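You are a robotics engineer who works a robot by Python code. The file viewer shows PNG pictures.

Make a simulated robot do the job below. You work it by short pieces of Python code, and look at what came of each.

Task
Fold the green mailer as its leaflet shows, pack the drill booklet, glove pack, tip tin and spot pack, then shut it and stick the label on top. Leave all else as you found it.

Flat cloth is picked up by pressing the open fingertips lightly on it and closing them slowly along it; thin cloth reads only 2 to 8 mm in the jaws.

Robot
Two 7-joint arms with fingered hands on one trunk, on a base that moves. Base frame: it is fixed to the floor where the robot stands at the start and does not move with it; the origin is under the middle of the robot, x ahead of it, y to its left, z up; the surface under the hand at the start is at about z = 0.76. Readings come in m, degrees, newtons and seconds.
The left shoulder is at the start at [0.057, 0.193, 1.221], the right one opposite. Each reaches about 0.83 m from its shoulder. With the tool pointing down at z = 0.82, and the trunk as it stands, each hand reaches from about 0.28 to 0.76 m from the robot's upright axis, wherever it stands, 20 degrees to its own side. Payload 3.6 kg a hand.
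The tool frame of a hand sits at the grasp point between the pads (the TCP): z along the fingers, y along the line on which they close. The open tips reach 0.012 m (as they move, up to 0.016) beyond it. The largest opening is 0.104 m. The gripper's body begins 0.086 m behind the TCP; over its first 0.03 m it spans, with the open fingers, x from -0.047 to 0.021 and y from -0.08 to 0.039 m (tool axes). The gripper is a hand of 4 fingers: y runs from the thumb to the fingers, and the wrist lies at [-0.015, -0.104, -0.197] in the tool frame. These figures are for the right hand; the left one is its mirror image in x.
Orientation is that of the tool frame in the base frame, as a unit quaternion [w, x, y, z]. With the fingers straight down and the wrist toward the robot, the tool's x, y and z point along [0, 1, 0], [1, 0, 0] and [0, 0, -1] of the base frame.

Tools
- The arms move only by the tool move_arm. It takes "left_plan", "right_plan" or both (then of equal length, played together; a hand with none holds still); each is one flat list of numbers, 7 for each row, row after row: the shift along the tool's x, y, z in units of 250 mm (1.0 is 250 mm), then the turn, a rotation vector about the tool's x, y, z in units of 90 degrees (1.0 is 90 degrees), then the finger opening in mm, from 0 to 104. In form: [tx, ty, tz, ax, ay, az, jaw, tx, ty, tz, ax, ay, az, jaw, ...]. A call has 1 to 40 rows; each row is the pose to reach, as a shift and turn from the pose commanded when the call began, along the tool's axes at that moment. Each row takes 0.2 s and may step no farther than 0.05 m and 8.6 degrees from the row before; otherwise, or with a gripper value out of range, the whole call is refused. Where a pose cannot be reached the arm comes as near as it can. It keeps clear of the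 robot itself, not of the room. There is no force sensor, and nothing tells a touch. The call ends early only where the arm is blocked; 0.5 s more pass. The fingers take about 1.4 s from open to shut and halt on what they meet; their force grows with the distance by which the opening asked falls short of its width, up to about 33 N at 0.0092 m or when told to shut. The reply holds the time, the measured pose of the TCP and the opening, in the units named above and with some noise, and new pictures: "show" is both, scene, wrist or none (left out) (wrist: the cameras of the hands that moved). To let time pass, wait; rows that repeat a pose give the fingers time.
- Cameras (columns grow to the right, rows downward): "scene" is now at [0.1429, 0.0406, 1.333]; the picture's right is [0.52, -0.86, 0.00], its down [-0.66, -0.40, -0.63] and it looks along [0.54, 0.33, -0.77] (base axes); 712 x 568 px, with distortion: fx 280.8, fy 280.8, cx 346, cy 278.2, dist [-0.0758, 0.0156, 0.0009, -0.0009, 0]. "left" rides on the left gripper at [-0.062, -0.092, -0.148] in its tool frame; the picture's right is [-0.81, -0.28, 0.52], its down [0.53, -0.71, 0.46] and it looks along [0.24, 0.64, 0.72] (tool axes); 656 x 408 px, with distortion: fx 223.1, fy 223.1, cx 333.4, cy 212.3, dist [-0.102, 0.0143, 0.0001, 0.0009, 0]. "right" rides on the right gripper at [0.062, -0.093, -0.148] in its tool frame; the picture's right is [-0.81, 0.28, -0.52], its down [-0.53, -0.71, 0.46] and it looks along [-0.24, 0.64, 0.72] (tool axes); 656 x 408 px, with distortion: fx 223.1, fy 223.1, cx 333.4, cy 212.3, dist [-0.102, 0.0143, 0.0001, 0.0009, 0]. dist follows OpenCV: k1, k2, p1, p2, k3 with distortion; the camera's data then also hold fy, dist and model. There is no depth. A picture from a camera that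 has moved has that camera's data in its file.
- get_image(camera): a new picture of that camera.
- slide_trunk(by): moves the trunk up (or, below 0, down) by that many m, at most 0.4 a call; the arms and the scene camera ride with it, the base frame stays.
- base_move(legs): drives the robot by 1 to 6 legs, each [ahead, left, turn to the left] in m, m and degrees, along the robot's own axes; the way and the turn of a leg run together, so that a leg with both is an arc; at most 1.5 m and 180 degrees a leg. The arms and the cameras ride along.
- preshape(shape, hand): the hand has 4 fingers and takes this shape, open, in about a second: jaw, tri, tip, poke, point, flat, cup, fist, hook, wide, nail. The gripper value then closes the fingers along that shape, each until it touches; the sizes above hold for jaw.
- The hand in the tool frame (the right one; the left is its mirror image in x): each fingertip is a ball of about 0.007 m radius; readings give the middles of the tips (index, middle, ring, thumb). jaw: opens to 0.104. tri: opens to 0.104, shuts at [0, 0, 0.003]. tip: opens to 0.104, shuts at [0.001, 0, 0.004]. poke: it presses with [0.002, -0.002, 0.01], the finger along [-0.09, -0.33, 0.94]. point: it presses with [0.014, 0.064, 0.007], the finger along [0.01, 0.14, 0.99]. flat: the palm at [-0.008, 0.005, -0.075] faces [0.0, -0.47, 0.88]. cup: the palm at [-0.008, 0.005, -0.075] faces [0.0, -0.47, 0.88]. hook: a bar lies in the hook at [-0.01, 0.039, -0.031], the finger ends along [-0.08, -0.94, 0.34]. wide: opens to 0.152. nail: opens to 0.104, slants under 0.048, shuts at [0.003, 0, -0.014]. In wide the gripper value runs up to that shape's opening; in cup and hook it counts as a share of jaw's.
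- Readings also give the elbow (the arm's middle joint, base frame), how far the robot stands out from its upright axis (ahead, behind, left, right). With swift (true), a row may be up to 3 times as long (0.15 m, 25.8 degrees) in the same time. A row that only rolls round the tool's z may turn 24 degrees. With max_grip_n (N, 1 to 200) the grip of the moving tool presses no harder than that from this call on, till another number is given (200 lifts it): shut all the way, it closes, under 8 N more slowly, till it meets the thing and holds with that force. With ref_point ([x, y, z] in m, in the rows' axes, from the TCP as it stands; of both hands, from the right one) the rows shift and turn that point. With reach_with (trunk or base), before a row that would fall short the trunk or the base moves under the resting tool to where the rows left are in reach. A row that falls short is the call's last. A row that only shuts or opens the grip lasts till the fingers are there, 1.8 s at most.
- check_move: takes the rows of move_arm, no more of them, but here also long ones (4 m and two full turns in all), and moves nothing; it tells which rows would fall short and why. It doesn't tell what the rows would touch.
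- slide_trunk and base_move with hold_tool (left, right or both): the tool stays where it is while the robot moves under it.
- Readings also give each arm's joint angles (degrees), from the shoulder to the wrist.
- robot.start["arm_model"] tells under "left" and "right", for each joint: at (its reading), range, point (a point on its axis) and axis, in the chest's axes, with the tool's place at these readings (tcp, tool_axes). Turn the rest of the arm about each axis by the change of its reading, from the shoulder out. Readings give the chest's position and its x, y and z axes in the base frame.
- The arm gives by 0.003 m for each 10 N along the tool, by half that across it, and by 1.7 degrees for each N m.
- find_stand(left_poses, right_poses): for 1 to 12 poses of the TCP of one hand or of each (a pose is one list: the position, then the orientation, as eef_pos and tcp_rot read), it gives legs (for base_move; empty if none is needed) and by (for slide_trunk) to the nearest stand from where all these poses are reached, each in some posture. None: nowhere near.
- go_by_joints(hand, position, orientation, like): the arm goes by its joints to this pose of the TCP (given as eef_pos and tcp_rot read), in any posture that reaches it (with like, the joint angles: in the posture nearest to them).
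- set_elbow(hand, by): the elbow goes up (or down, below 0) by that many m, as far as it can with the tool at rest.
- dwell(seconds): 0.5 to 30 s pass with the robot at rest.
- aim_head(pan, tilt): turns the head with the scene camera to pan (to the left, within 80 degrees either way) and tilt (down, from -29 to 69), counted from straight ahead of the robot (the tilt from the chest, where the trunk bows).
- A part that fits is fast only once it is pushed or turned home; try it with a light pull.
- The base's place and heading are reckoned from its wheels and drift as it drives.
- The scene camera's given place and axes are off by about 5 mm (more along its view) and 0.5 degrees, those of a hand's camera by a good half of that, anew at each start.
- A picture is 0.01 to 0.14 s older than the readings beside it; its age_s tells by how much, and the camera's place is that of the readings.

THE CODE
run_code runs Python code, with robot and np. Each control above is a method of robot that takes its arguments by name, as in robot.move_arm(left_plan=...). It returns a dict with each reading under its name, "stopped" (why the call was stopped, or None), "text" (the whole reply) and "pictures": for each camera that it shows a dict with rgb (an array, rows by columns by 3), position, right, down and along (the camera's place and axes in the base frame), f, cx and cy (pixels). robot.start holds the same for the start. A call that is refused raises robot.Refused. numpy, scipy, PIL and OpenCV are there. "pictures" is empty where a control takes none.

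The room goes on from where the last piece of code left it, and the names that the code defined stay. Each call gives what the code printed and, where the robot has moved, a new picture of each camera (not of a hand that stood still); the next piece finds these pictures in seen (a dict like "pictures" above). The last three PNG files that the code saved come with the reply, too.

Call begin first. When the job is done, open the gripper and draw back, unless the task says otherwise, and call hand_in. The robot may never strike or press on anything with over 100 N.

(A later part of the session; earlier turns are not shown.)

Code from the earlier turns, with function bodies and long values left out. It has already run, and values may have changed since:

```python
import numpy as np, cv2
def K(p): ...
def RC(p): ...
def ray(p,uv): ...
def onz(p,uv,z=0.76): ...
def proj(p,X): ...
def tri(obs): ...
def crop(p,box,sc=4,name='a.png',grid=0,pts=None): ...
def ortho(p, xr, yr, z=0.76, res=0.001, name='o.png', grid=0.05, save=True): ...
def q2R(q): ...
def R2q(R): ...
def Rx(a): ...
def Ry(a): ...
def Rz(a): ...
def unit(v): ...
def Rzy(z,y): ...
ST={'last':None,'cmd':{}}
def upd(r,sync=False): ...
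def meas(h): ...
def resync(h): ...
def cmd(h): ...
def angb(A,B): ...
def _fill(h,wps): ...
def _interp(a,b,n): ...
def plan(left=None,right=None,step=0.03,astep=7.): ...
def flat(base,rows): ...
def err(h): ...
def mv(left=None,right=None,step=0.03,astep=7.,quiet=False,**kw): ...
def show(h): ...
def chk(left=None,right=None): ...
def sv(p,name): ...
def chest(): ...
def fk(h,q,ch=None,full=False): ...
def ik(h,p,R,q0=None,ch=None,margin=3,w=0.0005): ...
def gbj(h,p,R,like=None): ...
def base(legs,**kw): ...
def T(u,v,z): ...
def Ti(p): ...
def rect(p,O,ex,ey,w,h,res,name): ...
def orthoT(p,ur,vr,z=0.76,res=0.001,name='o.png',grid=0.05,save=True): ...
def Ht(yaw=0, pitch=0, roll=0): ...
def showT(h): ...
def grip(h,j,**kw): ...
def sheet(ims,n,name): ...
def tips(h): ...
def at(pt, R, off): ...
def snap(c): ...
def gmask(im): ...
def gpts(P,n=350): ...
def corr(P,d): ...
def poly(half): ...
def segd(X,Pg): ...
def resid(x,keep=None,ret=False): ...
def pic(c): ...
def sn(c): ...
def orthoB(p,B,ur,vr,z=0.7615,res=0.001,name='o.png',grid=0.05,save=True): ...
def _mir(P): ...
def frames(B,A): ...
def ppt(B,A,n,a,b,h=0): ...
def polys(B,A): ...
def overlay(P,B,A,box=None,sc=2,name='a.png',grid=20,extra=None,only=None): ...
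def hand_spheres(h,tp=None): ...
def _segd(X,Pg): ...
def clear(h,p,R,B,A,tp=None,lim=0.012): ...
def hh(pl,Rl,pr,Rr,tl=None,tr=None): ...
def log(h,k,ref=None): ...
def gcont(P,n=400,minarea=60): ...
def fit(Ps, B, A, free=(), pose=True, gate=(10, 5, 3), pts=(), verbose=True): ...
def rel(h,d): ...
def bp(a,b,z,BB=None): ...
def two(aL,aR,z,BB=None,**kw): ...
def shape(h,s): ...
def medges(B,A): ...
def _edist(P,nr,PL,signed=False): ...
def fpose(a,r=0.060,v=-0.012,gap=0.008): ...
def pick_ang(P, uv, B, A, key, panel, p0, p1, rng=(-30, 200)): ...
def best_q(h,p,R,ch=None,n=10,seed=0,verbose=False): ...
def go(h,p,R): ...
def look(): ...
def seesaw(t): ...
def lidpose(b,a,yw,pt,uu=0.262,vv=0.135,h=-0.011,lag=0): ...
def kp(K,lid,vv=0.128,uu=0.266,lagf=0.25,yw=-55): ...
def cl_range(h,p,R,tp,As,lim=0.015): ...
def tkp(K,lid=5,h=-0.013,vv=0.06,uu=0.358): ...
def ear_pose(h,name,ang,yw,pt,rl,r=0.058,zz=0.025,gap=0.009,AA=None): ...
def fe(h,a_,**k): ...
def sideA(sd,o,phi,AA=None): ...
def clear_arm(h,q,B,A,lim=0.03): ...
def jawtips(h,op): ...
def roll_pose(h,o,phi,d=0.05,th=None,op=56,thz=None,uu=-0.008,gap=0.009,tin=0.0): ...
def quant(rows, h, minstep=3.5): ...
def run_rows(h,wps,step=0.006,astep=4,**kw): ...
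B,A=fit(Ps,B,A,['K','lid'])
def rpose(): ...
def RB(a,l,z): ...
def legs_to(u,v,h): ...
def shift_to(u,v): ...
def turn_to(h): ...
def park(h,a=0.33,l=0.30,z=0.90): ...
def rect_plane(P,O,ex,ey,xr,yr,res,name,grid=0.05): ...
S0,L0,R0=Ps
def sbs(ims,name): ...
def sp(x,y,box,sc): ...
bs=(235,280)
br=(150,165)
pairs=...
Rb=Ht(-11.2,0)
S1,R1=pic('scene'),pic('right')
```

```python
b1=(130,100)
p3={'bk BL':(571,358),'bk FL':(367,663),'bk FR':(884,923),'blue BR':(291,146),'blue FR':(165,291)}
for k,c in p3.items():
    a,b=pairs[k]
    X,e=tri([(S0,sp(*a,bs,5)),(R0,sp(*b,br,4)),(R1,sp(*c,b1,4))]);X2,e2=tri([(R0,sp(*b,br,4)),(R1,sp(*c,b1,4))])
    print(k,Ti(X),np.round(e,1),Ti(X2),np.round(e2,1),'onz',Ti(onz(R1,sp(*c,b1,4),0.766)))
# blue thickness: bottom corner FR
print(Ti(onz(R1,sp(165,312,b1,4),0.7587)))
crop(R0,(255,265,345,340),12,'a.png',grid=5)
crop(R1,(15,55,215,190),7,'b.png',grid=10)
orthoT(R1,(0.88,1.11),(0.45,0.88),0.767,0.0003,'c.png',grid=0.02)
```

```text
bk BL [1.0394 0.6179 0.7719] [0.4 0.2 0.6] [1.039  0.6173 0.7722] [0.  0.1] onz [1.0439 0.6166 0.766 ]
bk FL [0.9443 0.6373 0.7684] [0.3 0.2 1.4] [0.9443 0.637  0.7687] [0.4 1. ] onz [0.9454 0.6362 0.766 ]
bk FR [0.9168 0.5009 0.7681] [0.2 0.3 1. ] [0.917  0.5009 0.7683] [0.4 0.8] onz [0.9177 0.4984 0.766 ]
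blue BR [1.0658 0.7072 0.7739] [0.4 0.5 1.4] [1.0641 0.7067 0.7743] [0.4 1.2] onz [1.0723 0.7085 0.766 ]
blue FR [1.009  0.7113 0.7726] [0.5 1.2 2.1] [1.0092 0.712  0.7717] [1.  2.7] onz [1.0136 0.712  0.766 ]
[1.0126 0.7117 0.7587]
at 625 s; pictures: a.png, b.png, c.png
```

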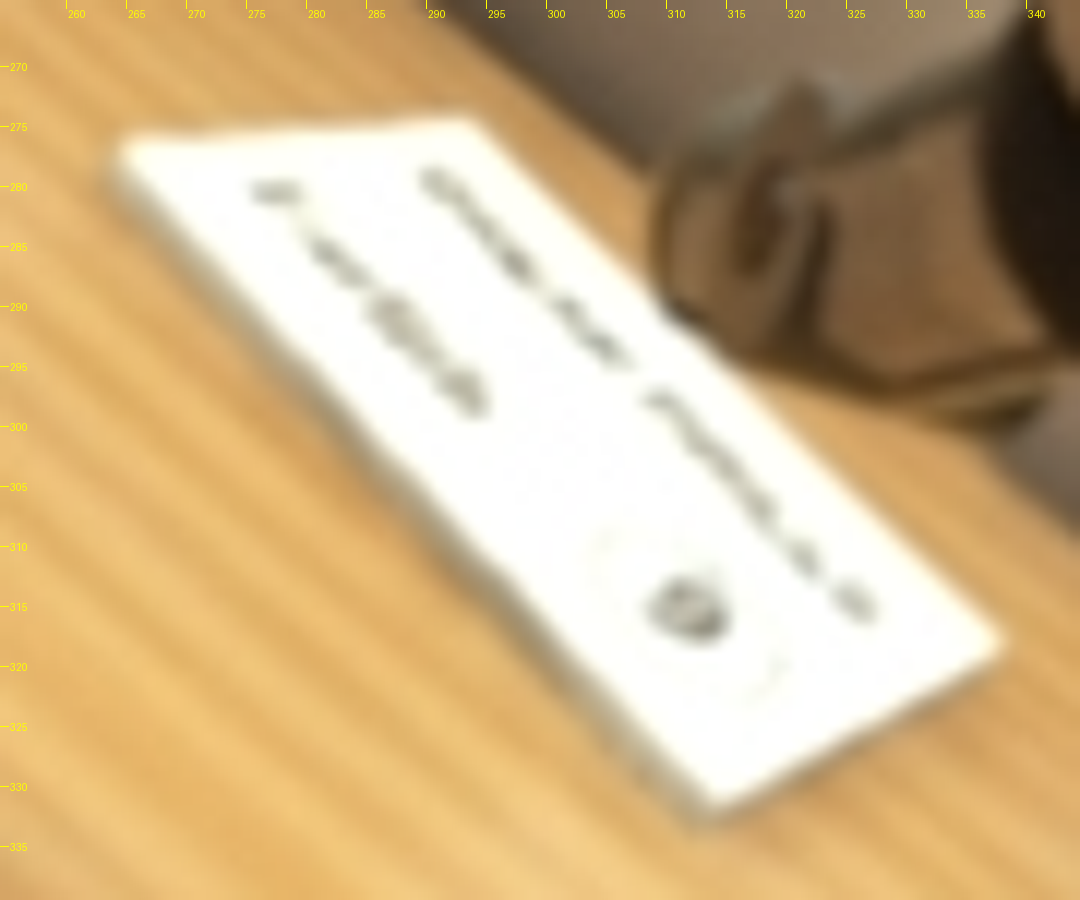

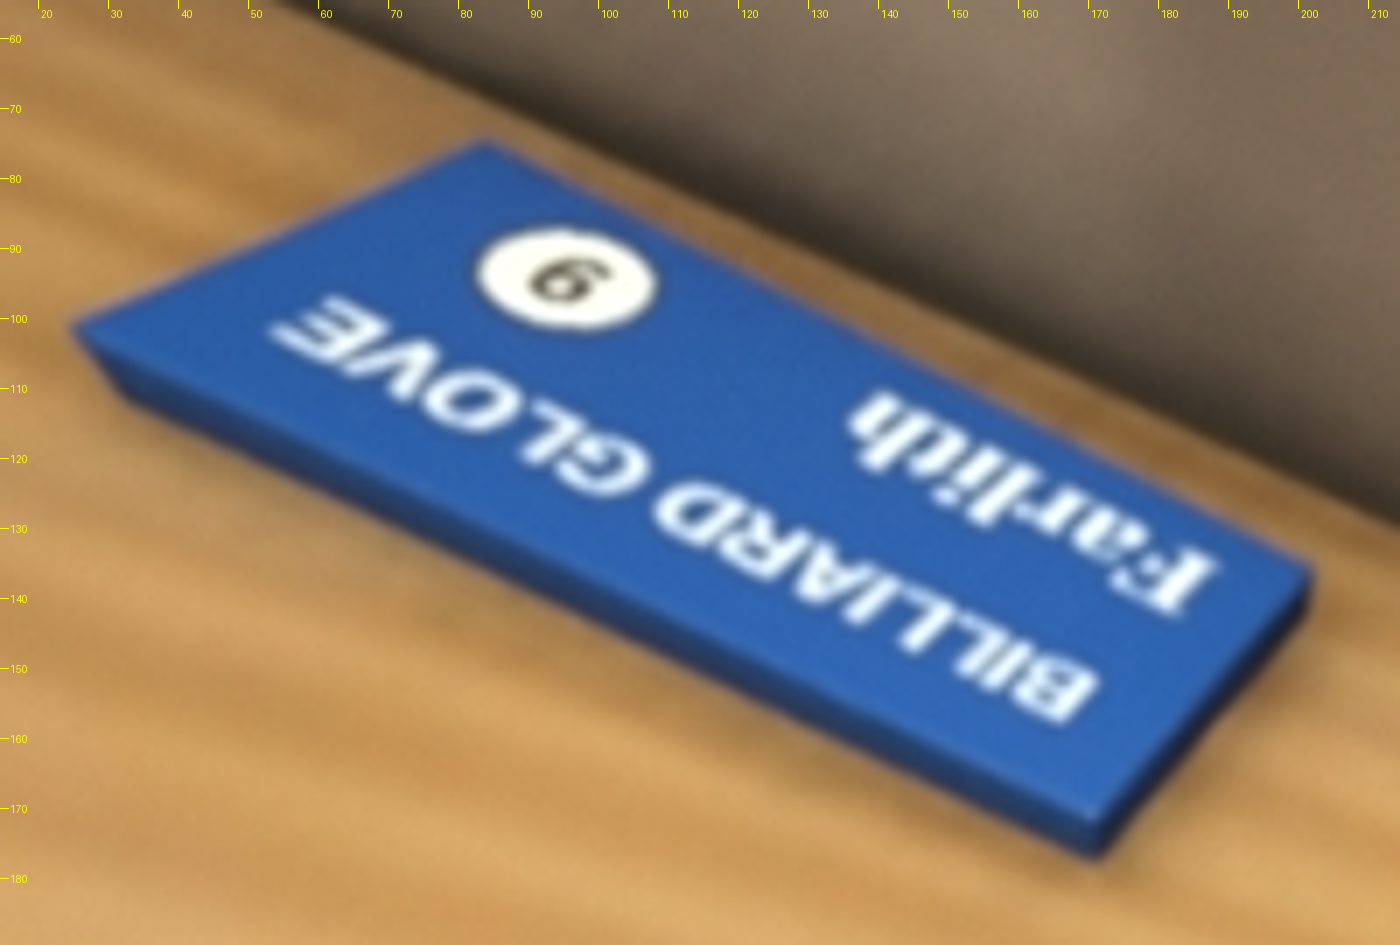

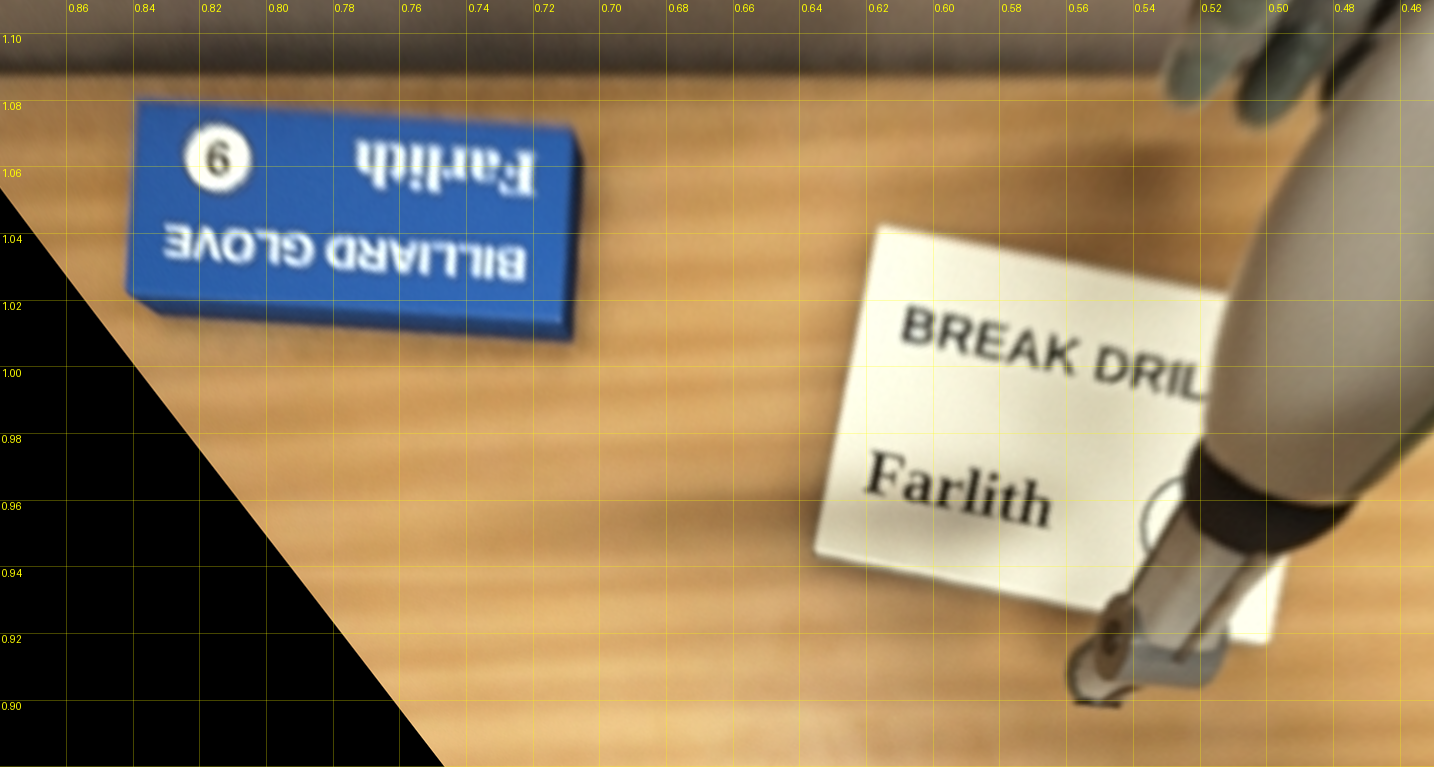

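```python
Rb=Ht(-11.2,0.7)
r=mv(right=[(T(0.980,0.560,0.785),Rb,118)],step=0.015)
r=mv(right=[(T(0.980,0.560,0.7685),Rb,118)],step=0.005)
print(tips('right'),ST['last']['right_fingertips'])
R2=pic('right')
crop(R2,(180,120,420,390),4,'b.png',grid=10)
orthoT(R2,(0.88,1.08),(0.45,0.68),0.764,0.0002,'c.png',grid=0.02)
```

```text
right p [0.7267 0.8631 0.7845] err mm [-1.2  0.4 -0.5] 0.3deg open 0.1173 J [46.4, 12.7, -3.2, 78.6, -9.5, -71.2, 38.1] t 625.8
right p [0.7266 0.8632 0.7683] err mm [-1.3  0.5 -0.2] 0.3deg open 0.1174 J [46.2, 12.2, -3.5, 75.6, -10.3, -68.3, 39.1] t 627.2
[[1.0447 0.5543 0.7707]
 [1.0417 0.5379 0.7693]
 [1.0396 0.5215 0.7719]
 [0.913  0.5742 0.7701]] [[0.0064, 0.0658, -0.0017], [-0.0102, 0.066, -0.0002], [-0.0268, 0.0672, -0.0028], [0.0, -0.0673, -0.0025]]
at 627 s; pictures: scene, right, b.png, c.png
```

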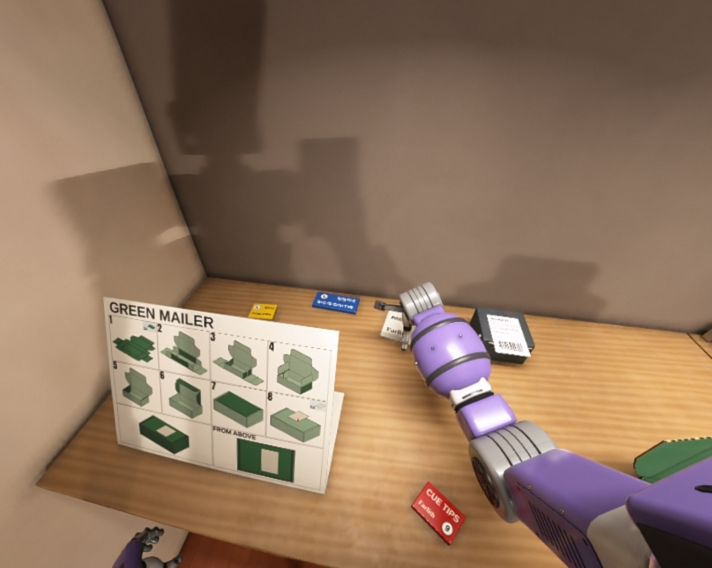

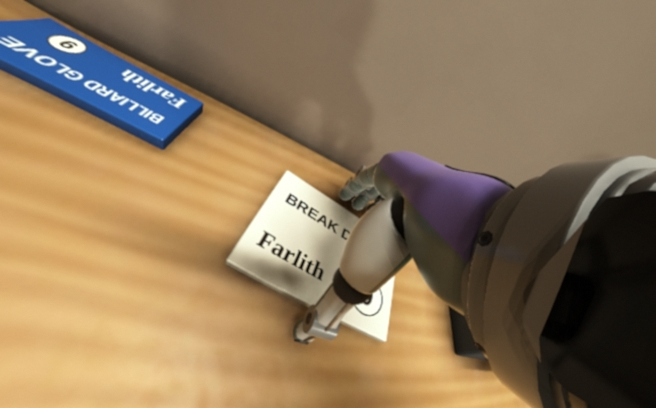

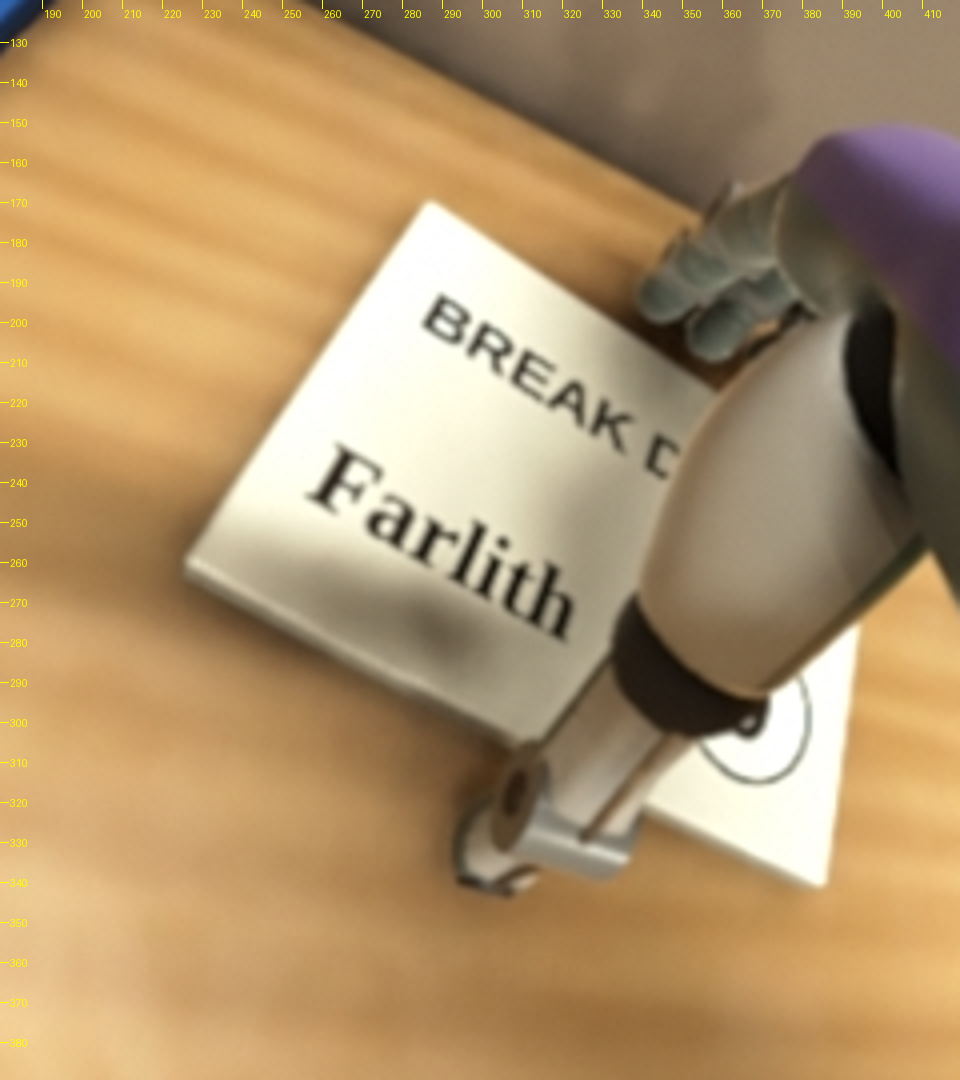

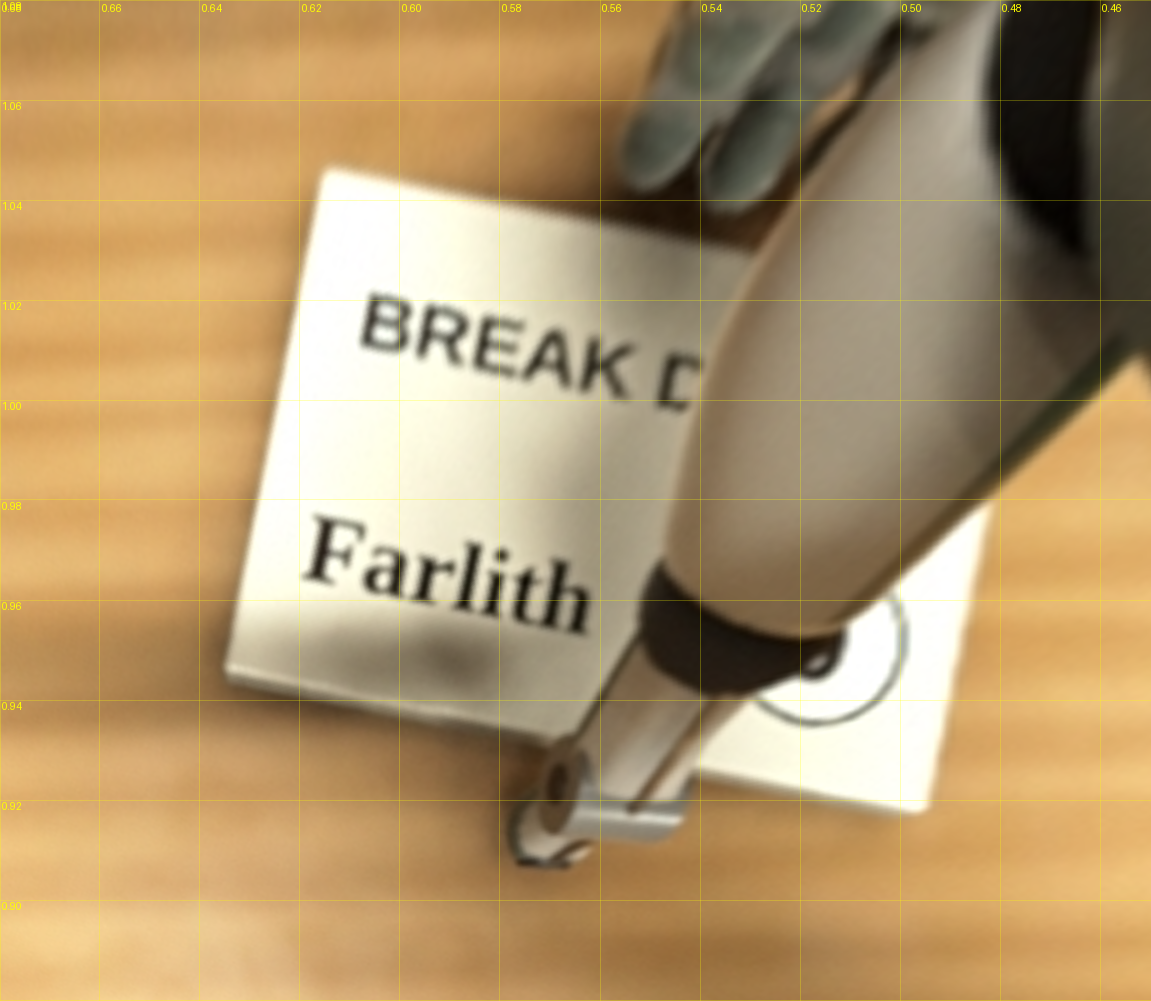

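```python
r=mv(right=[(T(0.982,0.558,0.768),Rb,None)],step=0.005,quiet=True)
grip('right',0,max_grip_n=12)
print(ST['last']['right_opening'],tips('right'),ST['last']['right_fingertips'],err('right'))
R3=pic('right')
r=mv(right=[(T(0.982,0.558,0.785),Rb,None)],step=0.005)
print(ST['last']['right_opening'],ST['last']['right_fingertips'])
R4=pic('right')
sbs([crop(R3,(180,120,420,390),3,'b.png',grid=10),crop(R4,(180,120,420,390),3,'b.png',grid=10)],'b.png')
```

```text
0.1009 [[1.033  0.5547 0.7662]
 [1.036  0.5369 0.7674]
 [1.0279 0.5221 0.7706]
 [0.9208 0.5714 0.7681]] [[0.0059, 0.0509, 0.0039], [-0.0109, 0.0573, 0.0029], [-0.027, 0.0524, -0.0003], [0.0002, -0.0623, 0.0002]] (array([-0.0004,  0.0008,  0.0013]), np.float64(0.3764632994029317))
right p [0.7302 0.8633 0.7853] err mm [-0.2  1.8  0.3] 0.4deg open 0.0777 J [46.8, 12.6, -3.0, 77.9, -9.6, -70.9, 37.9] t 630.1
0.0777 [[0.0068, 0.0413, 0.0036], [-0.0109, 0.0389, 0.0037], [-0.0268, 0.0467, -0.0002], [0.0002, -0.0458, 0.0037]]
at 630 s; pictures: scene, right, b.png
```

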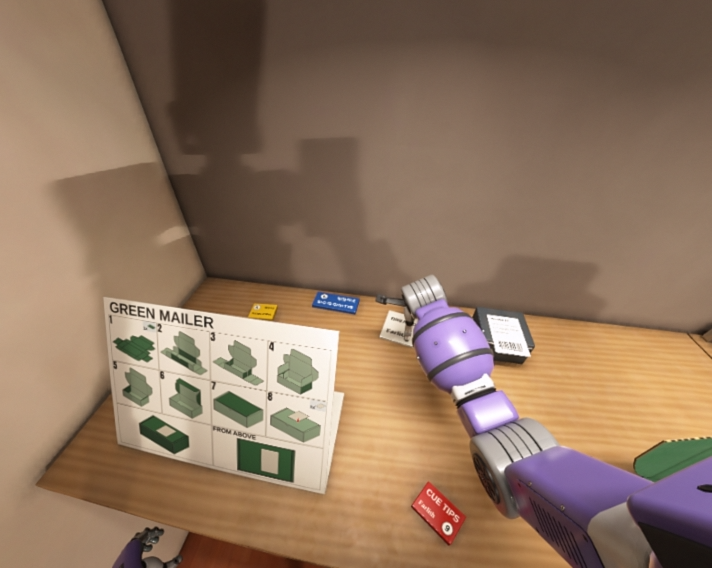

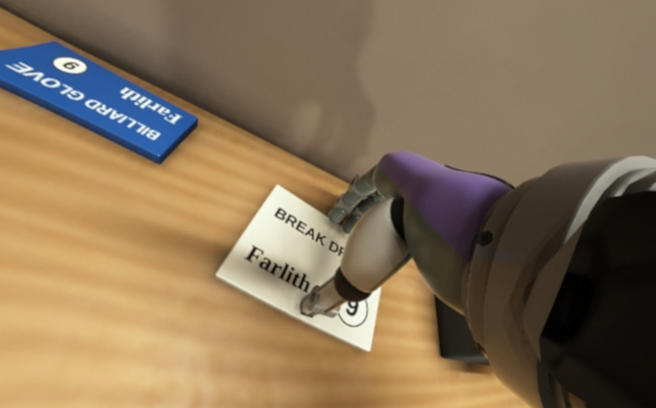

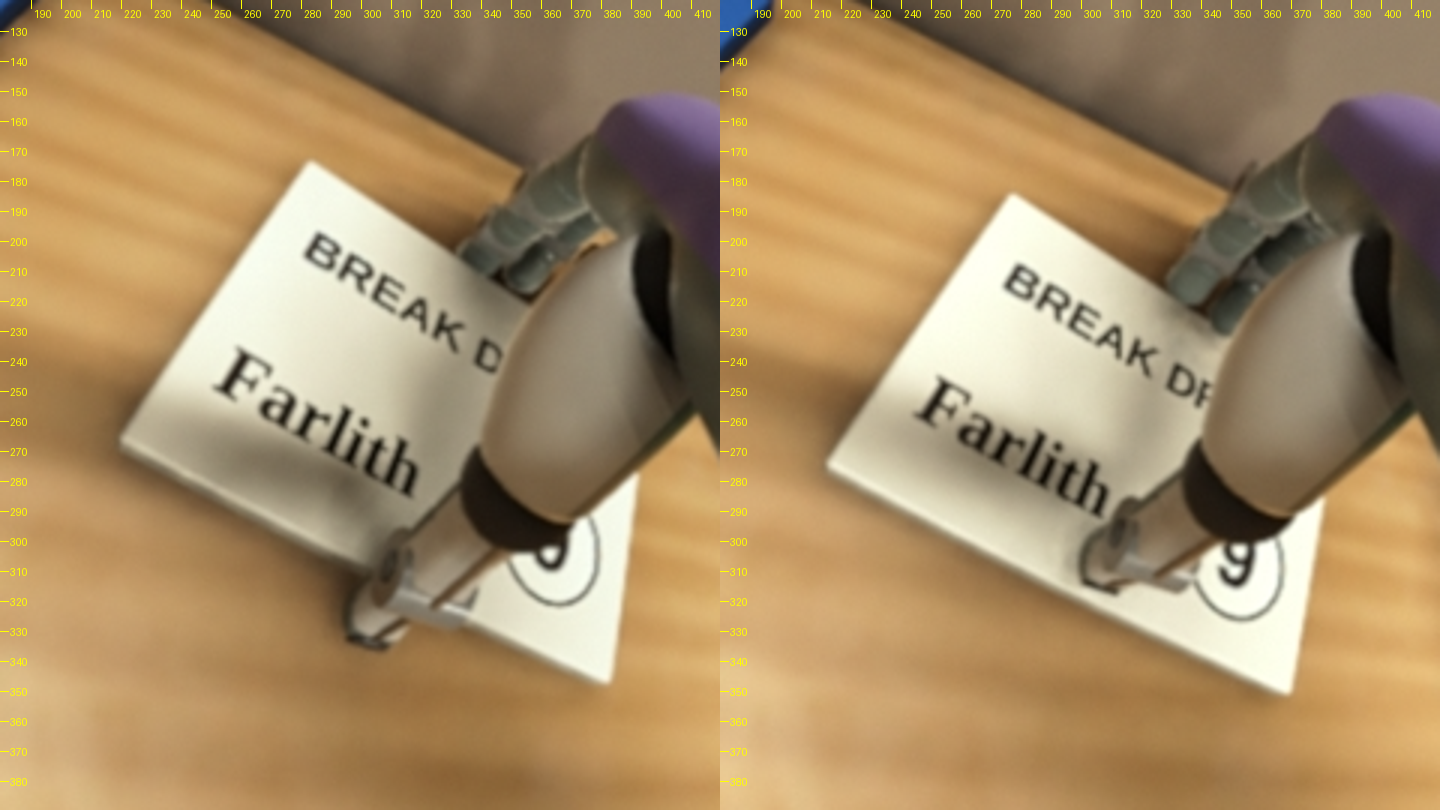

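```python
grip('right',118)
R5=pic('right')
orthoT(R5,(0.88,1.08),(0.45,0.68),0.7647,0.0002,'c.png',grid=0.02)
Rb=Ht(-11.2,1.3)
r=mv(right=[(T(0.978,0.559,0.772),Rb,None)],step=0.005,quiet=True)
for z in (0.768,0.766,0.764,0.762):
    r=mv(right=[(T(0.978,0.559,z),Rb,None)],step=0.005,quiet=True)
    print(z,np.round(Ti(err('right')[0])*1000,1),tips('right')[:,2],np.array(ST['last']['right_fingertips'])[:,1:].ravel())
R6=pic('right')
crop(R6,(180,120,420,390),4,'b.png',grid=10)
```

```text
0.768 [-0.2  0.4  1.3] [0.7718 0.7714 0.7761 0.7691] [ 0.066  -0.0008  0.0661 -0.0004  0.0668 -0.0051 -0.0661 -0.0015]
0.766 [-1.5 -0.2  1.5] [0.77   0.7696 0.7743 0.7673] [ 0.066  -0.0008  0.0661 -0.0004  0.0668 -0.0051 -0.0661 -0.0015]
0.764 [-0.6  0.1  2.7] [0.7692 0.7688 0.7735 0.7665] [ 0.066  -0.0008  0.0661 -0.0004  0.0668 -0.0051 -0.0661 -0.0015]
0.762 [0.8 0.5 3.6] [0.7681 0.7677 0.7724 0.7662] [ 0.066  -0.0008  0.0659 -0.0004  0.0668 -0.0051 -0.0661 -0.0023]
at 637 s; pictures: scene, right, c.png, b.png
```

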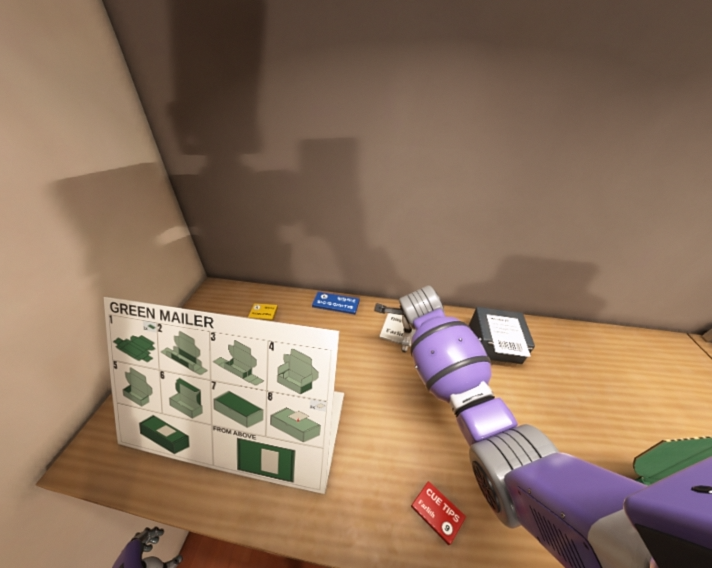

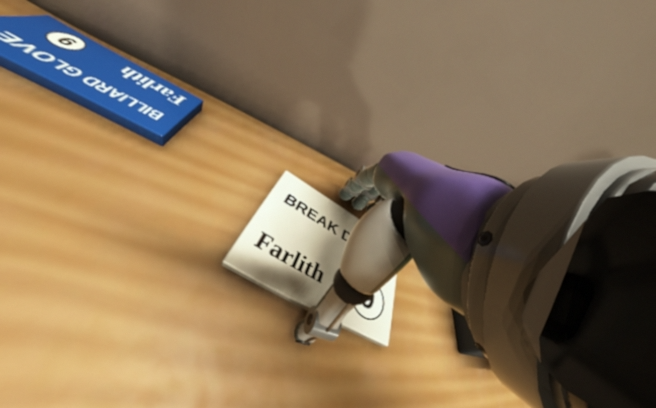

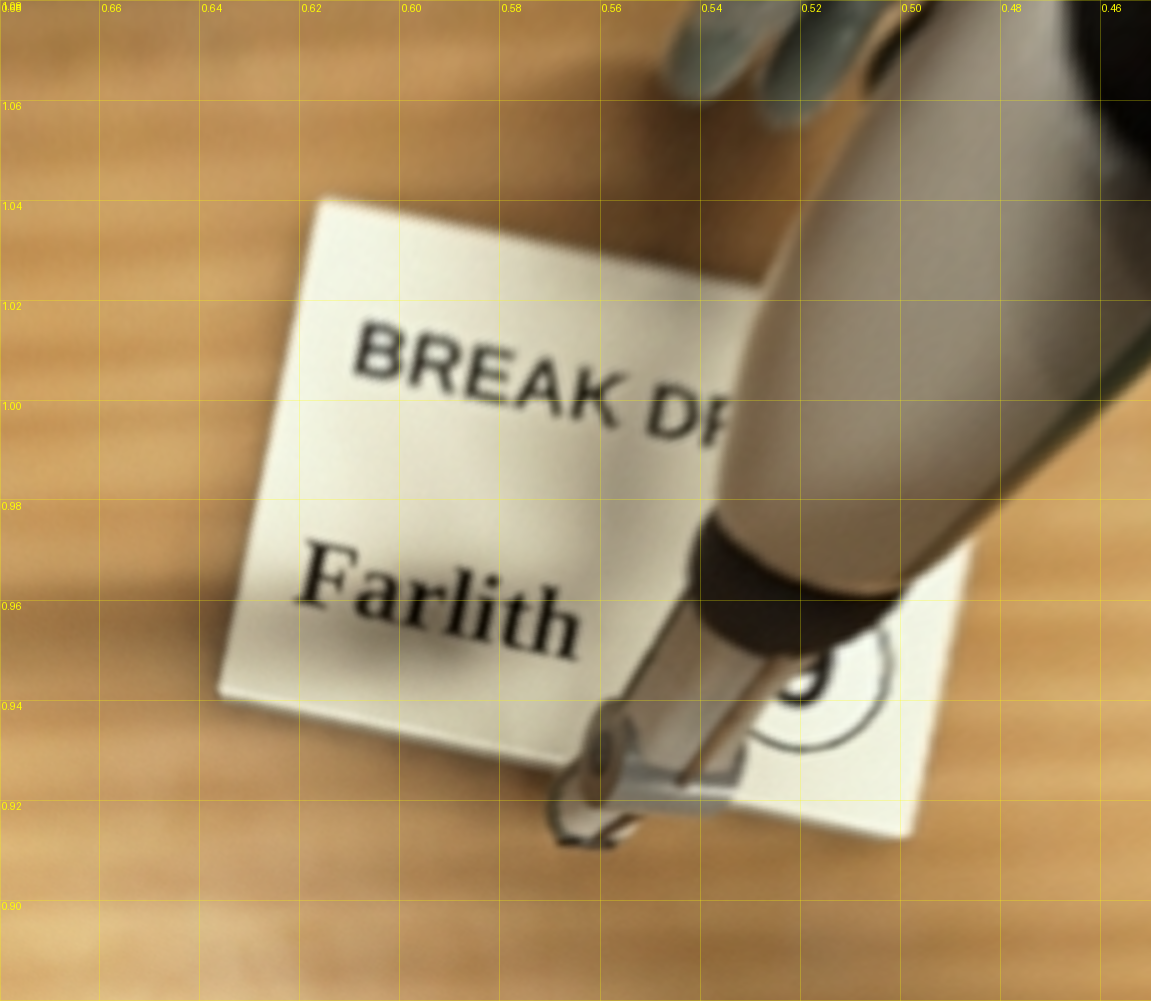

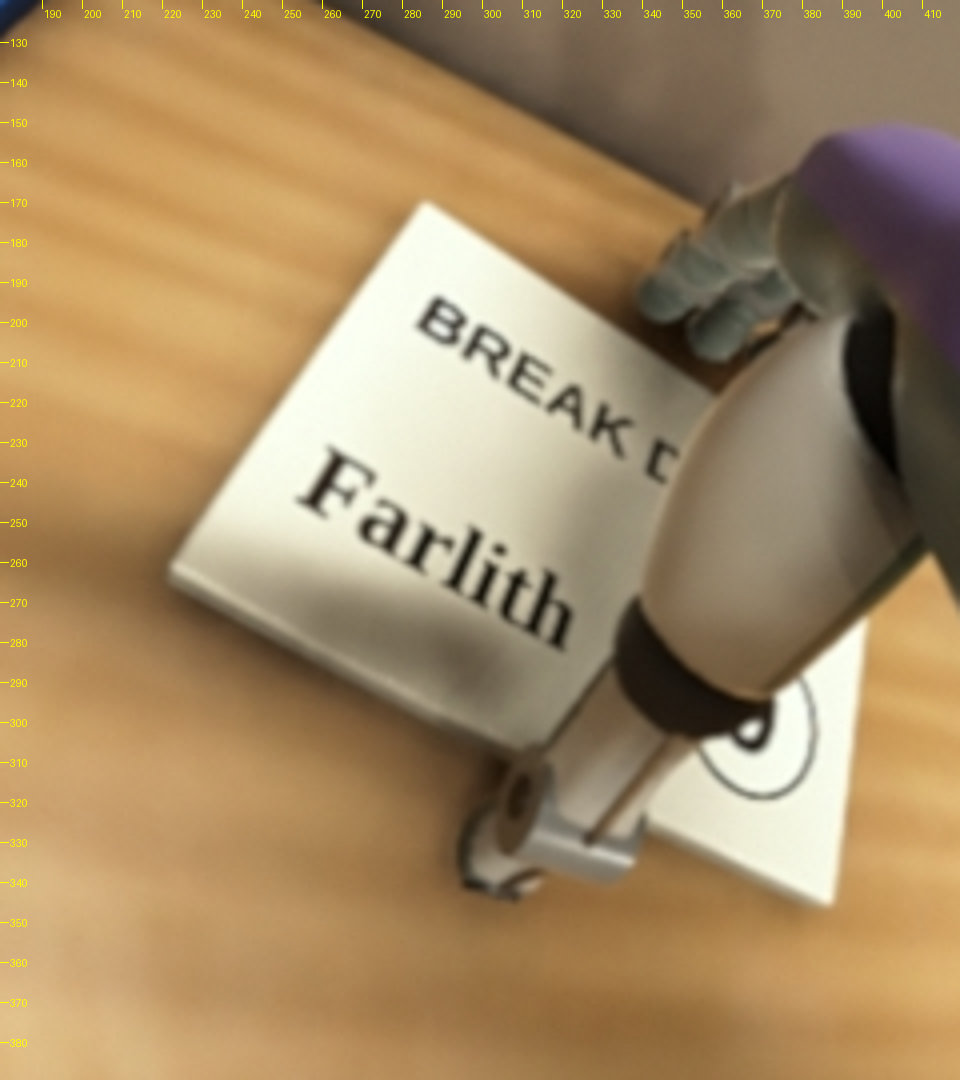

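```python
def st(h='right'):
    r=ST['last'];print('op',r[h+'_opening'],'err',np.round(Ti(err(h)[0])*1000,1),'tipz',tips(h)[:,2],'y',np.array(r[h+'_fingertips'])[:,1],'z',np.array(r[h+'_fingertips'])[:,2])
r=mv(right=[(T(0.977,0.559,0.771),Rb,None)],step=0.005,quiet=True);st()
grip('right',106);st()
grip('right',0,max_grip_n=4);st()
r=mv(right=[(T(0.977,0.559,0.767),Rb,None)],step=0.002,quiet=True);st()
grip('right',0,max_grip_n=20);upd(robot.dwell(seconds=0.7));st()
R3=pic('right')
crop(R3,(180,120,420,390),4,'b.png',grid=10)
```

```text
op 0.1182 err [-0.5 -0.3  0. ] tipz [0.7735 0.773  0.7778 0.7719] y [ 0.066   0.0658  0.0668 -0.066 ] z [-0.0008 -0.0003 -0.0051 -0.0026]
op 0.105 err [-0.1 -0.3  0.1] tipz [0.7706 0.7691 0.773  0.7689] y [ 0.0591  0.0602  0.061  -0.0606] z [ 0.002   0.0035 -0.0004  0.0006]
op 0.1011 err [-0.1 -0.3  0.1] tipz [0.7673 0.7682 0.7727 0.7689] y [ 0.0531  0.0506  0.049  -0.0606] z [ 0.0052  0.0042 -0.0004  0.0006]
op 0.0991 err [1.  0.7 5.1] tipz [0.7682 0.7697 0.7736 0.7702] y [ 0.0493  0.0495  0.0456 -0.06  ] z [ 0.0053  0.0038 -0.0003  0.0002]
op 0.096 err [-0.4  0.8  4.2] tipz [0.7683 0.7683 0.7737 0.767 ] y [ 0.0508  0.051   0.0461 -0.0588] z [ 0.0044  0.0044 -0.0011  0.0025]
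at 641 s; pictures: scene, right, b.png
```

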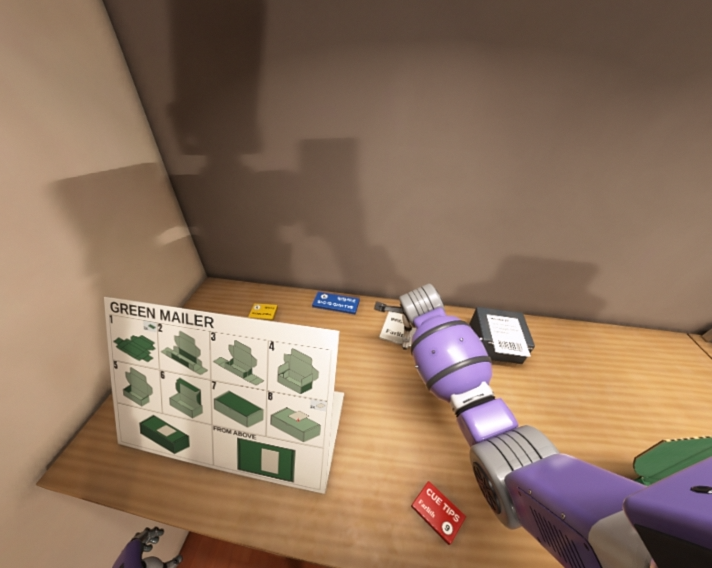

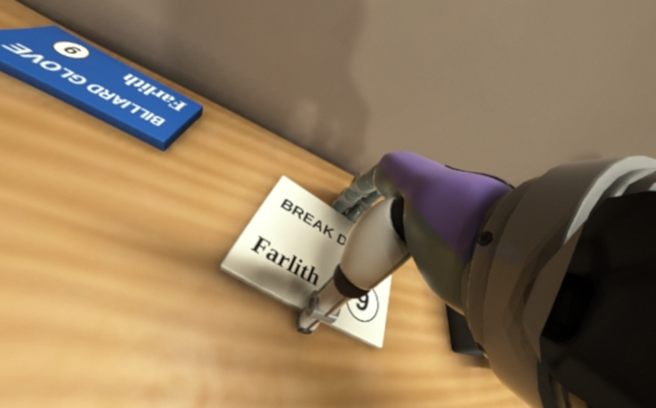

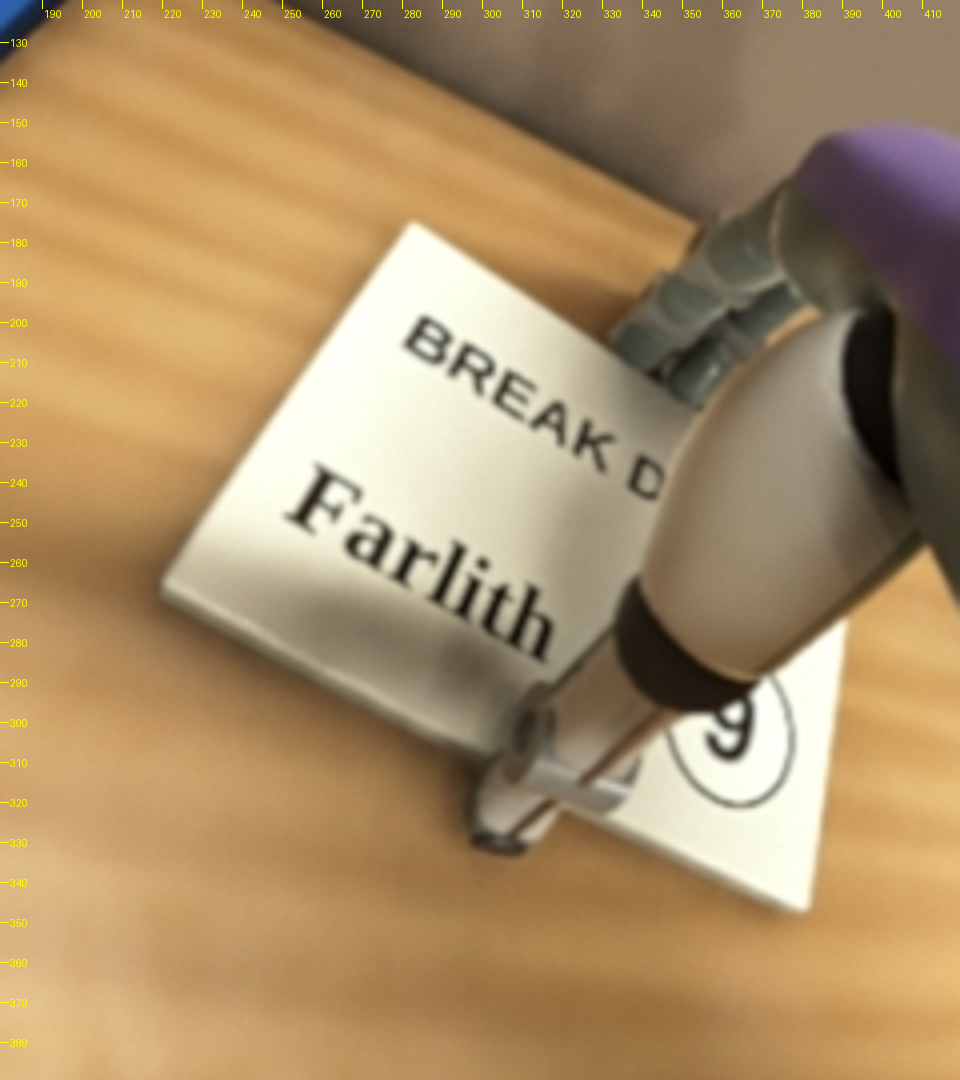

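```python
for z in (0.770,0.773,0.777,0.785):
    r=mv(right=[(T(0.977,0.559,z),Rb,None)],step=0.002,quiet=True);st()
    if r['right_opening']<0.090: break
R4=pic('right')
sbs([crop(R3,(180,120,420,390),3,'b.png',grid=10),crop(R4,(180,120,420,390),3,'b.png',grid=10)],'b.png')
```

```text
op 0.0965 err [-1.6  0.5  3. ] tipz [0.7704 0.7701 0.7754 0.7687] y [ 0.0522  0.051   0.0461 -0.0588] z [ 0.0042  0.0044 -0.0011  0.0025]
op 0.0923 err [-0.9 -0.5  1.3] tipz [0.7715 0.7713 0.7742 0.7709] y [ 0.0522  0.051   0.0458 -0.0585] z [0.0042 0.0044 0.0013 0.0018]
op 0.0913 err [-1.   0.8  1.6] tipz [0.7746 0.7755 0.779  0.7738] y [ 0.0477  0.0488  0.0451 -0.0536] z [0.0052 0.0043 0.0007 0.0034]
op 0.0724 err [-0.3  0.1 -0.3] tipz [0.7816 0.7817 0.7842 0.7794] y [ 0.0409  0.0362  0.0398 -0.0449] z [0.0042 0.0039 0.0015 0.0042]
at 645 s; pictures: scene, right, b.png
```

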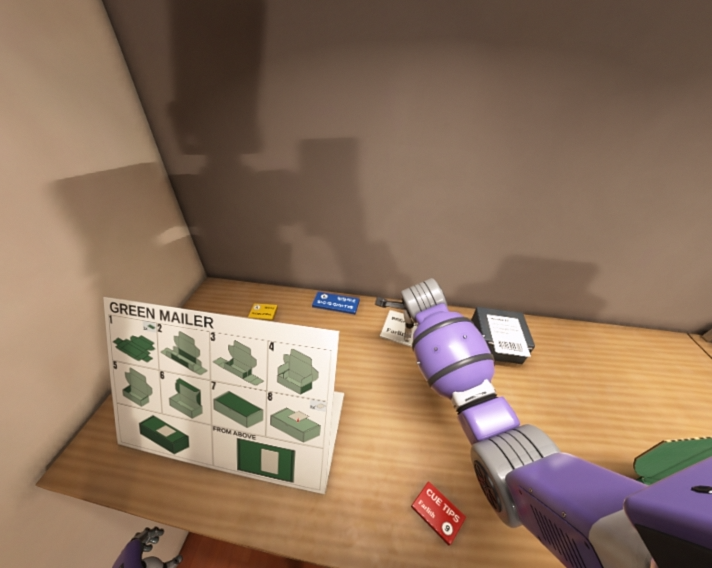

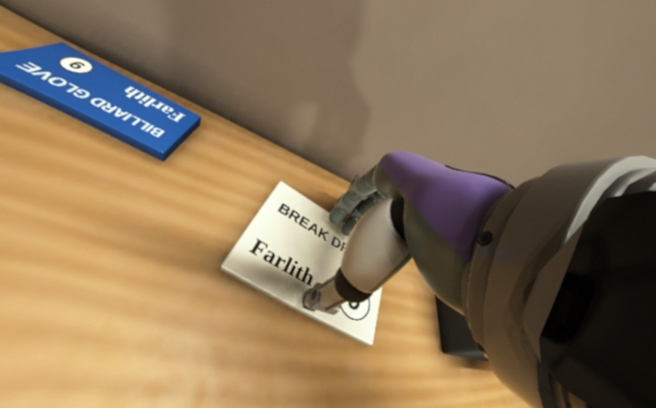

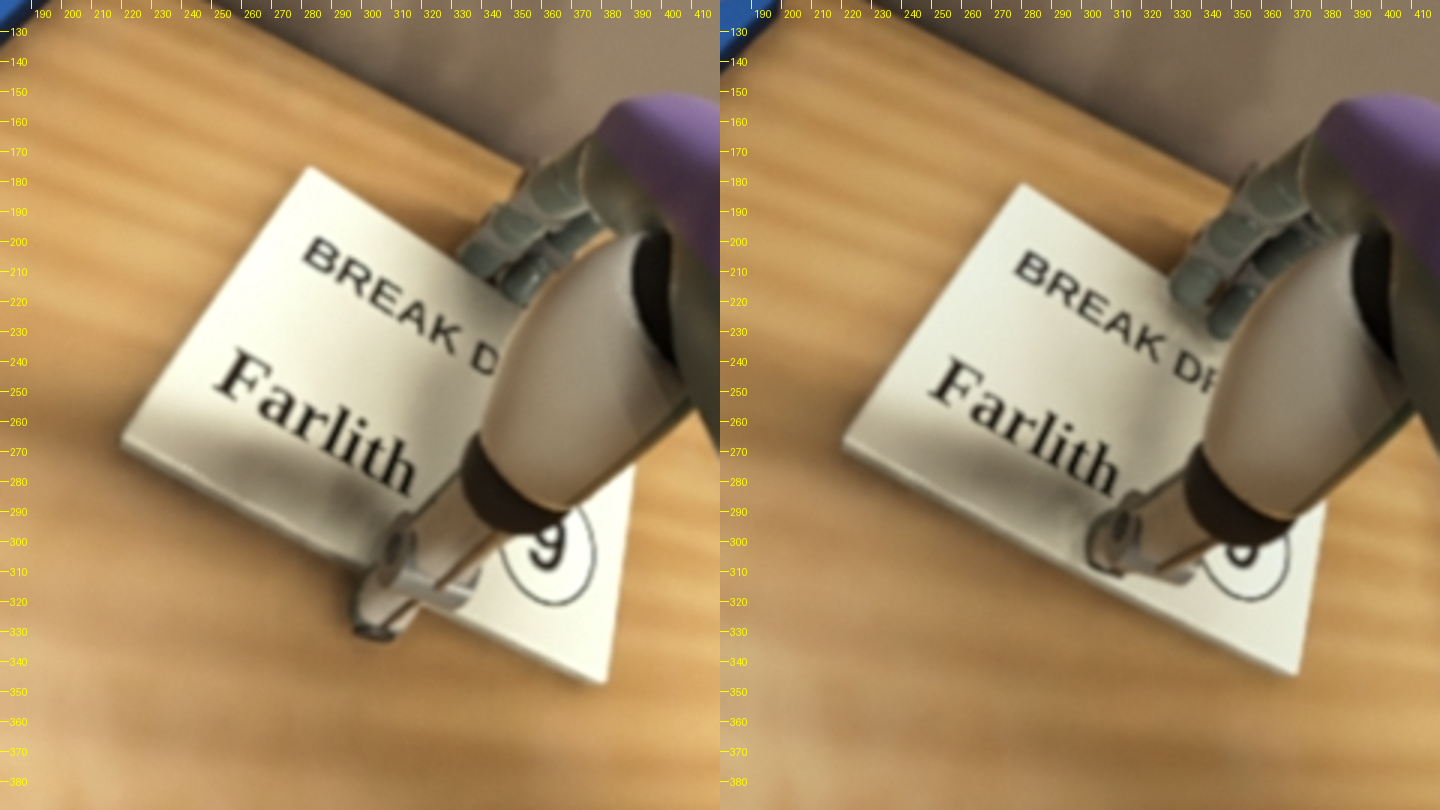

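```python
grip('right',118)
R5=pic('right')
orthoT(R5,(0.88,1.08),(0.45,0.68),0.7647,0.0002,'c.png',grid=0.02)
def findrect(P,ur,vr,z,maskf,res=0.0004):
    I=np.array(orthoT(P,ur,vr,z,res,grid=0,save=False));m=maskf(I.astype(int)).astype(np.uint8)
    m=cv2.morphologyEx(m,cv2.MORPH_OPEN,np.ones((5,5),np.uint8))
    cs=[c for c in cv2.findContours(m,cv2.RETR_EXTERNAL,cv2.CHAIN_APPROX_NONE)[0] if cv2.contourArea(c)>600]
    pts=np.vstack(cs)[:,0,:].astype(np.float32);W=np.c_[ur[1]-pts[:,1]*res,vr[1]-pts[:,0]*res].astype(np.float32)
    (cu,cv_),(w,h),a=cv2.minAreaRect(W*1000)
    if w>h: w,h,a=h,w,a+90
    a=(a+90)%180-90
    return np.array([cu/1000,cv_/1000,a,w/1000,h/1000])
white=lambda I:(I[...,2]>165)&(I[...,1]>190)
bk=findrect(R5,(0.89,1.06),(0.47,0.66),0.7647,white);print(bk)
```

```text
[  0.9786   0.5558 -16.1226   0.0962   0.1482]
at 649 s; pictures: scene, right, c.png
```

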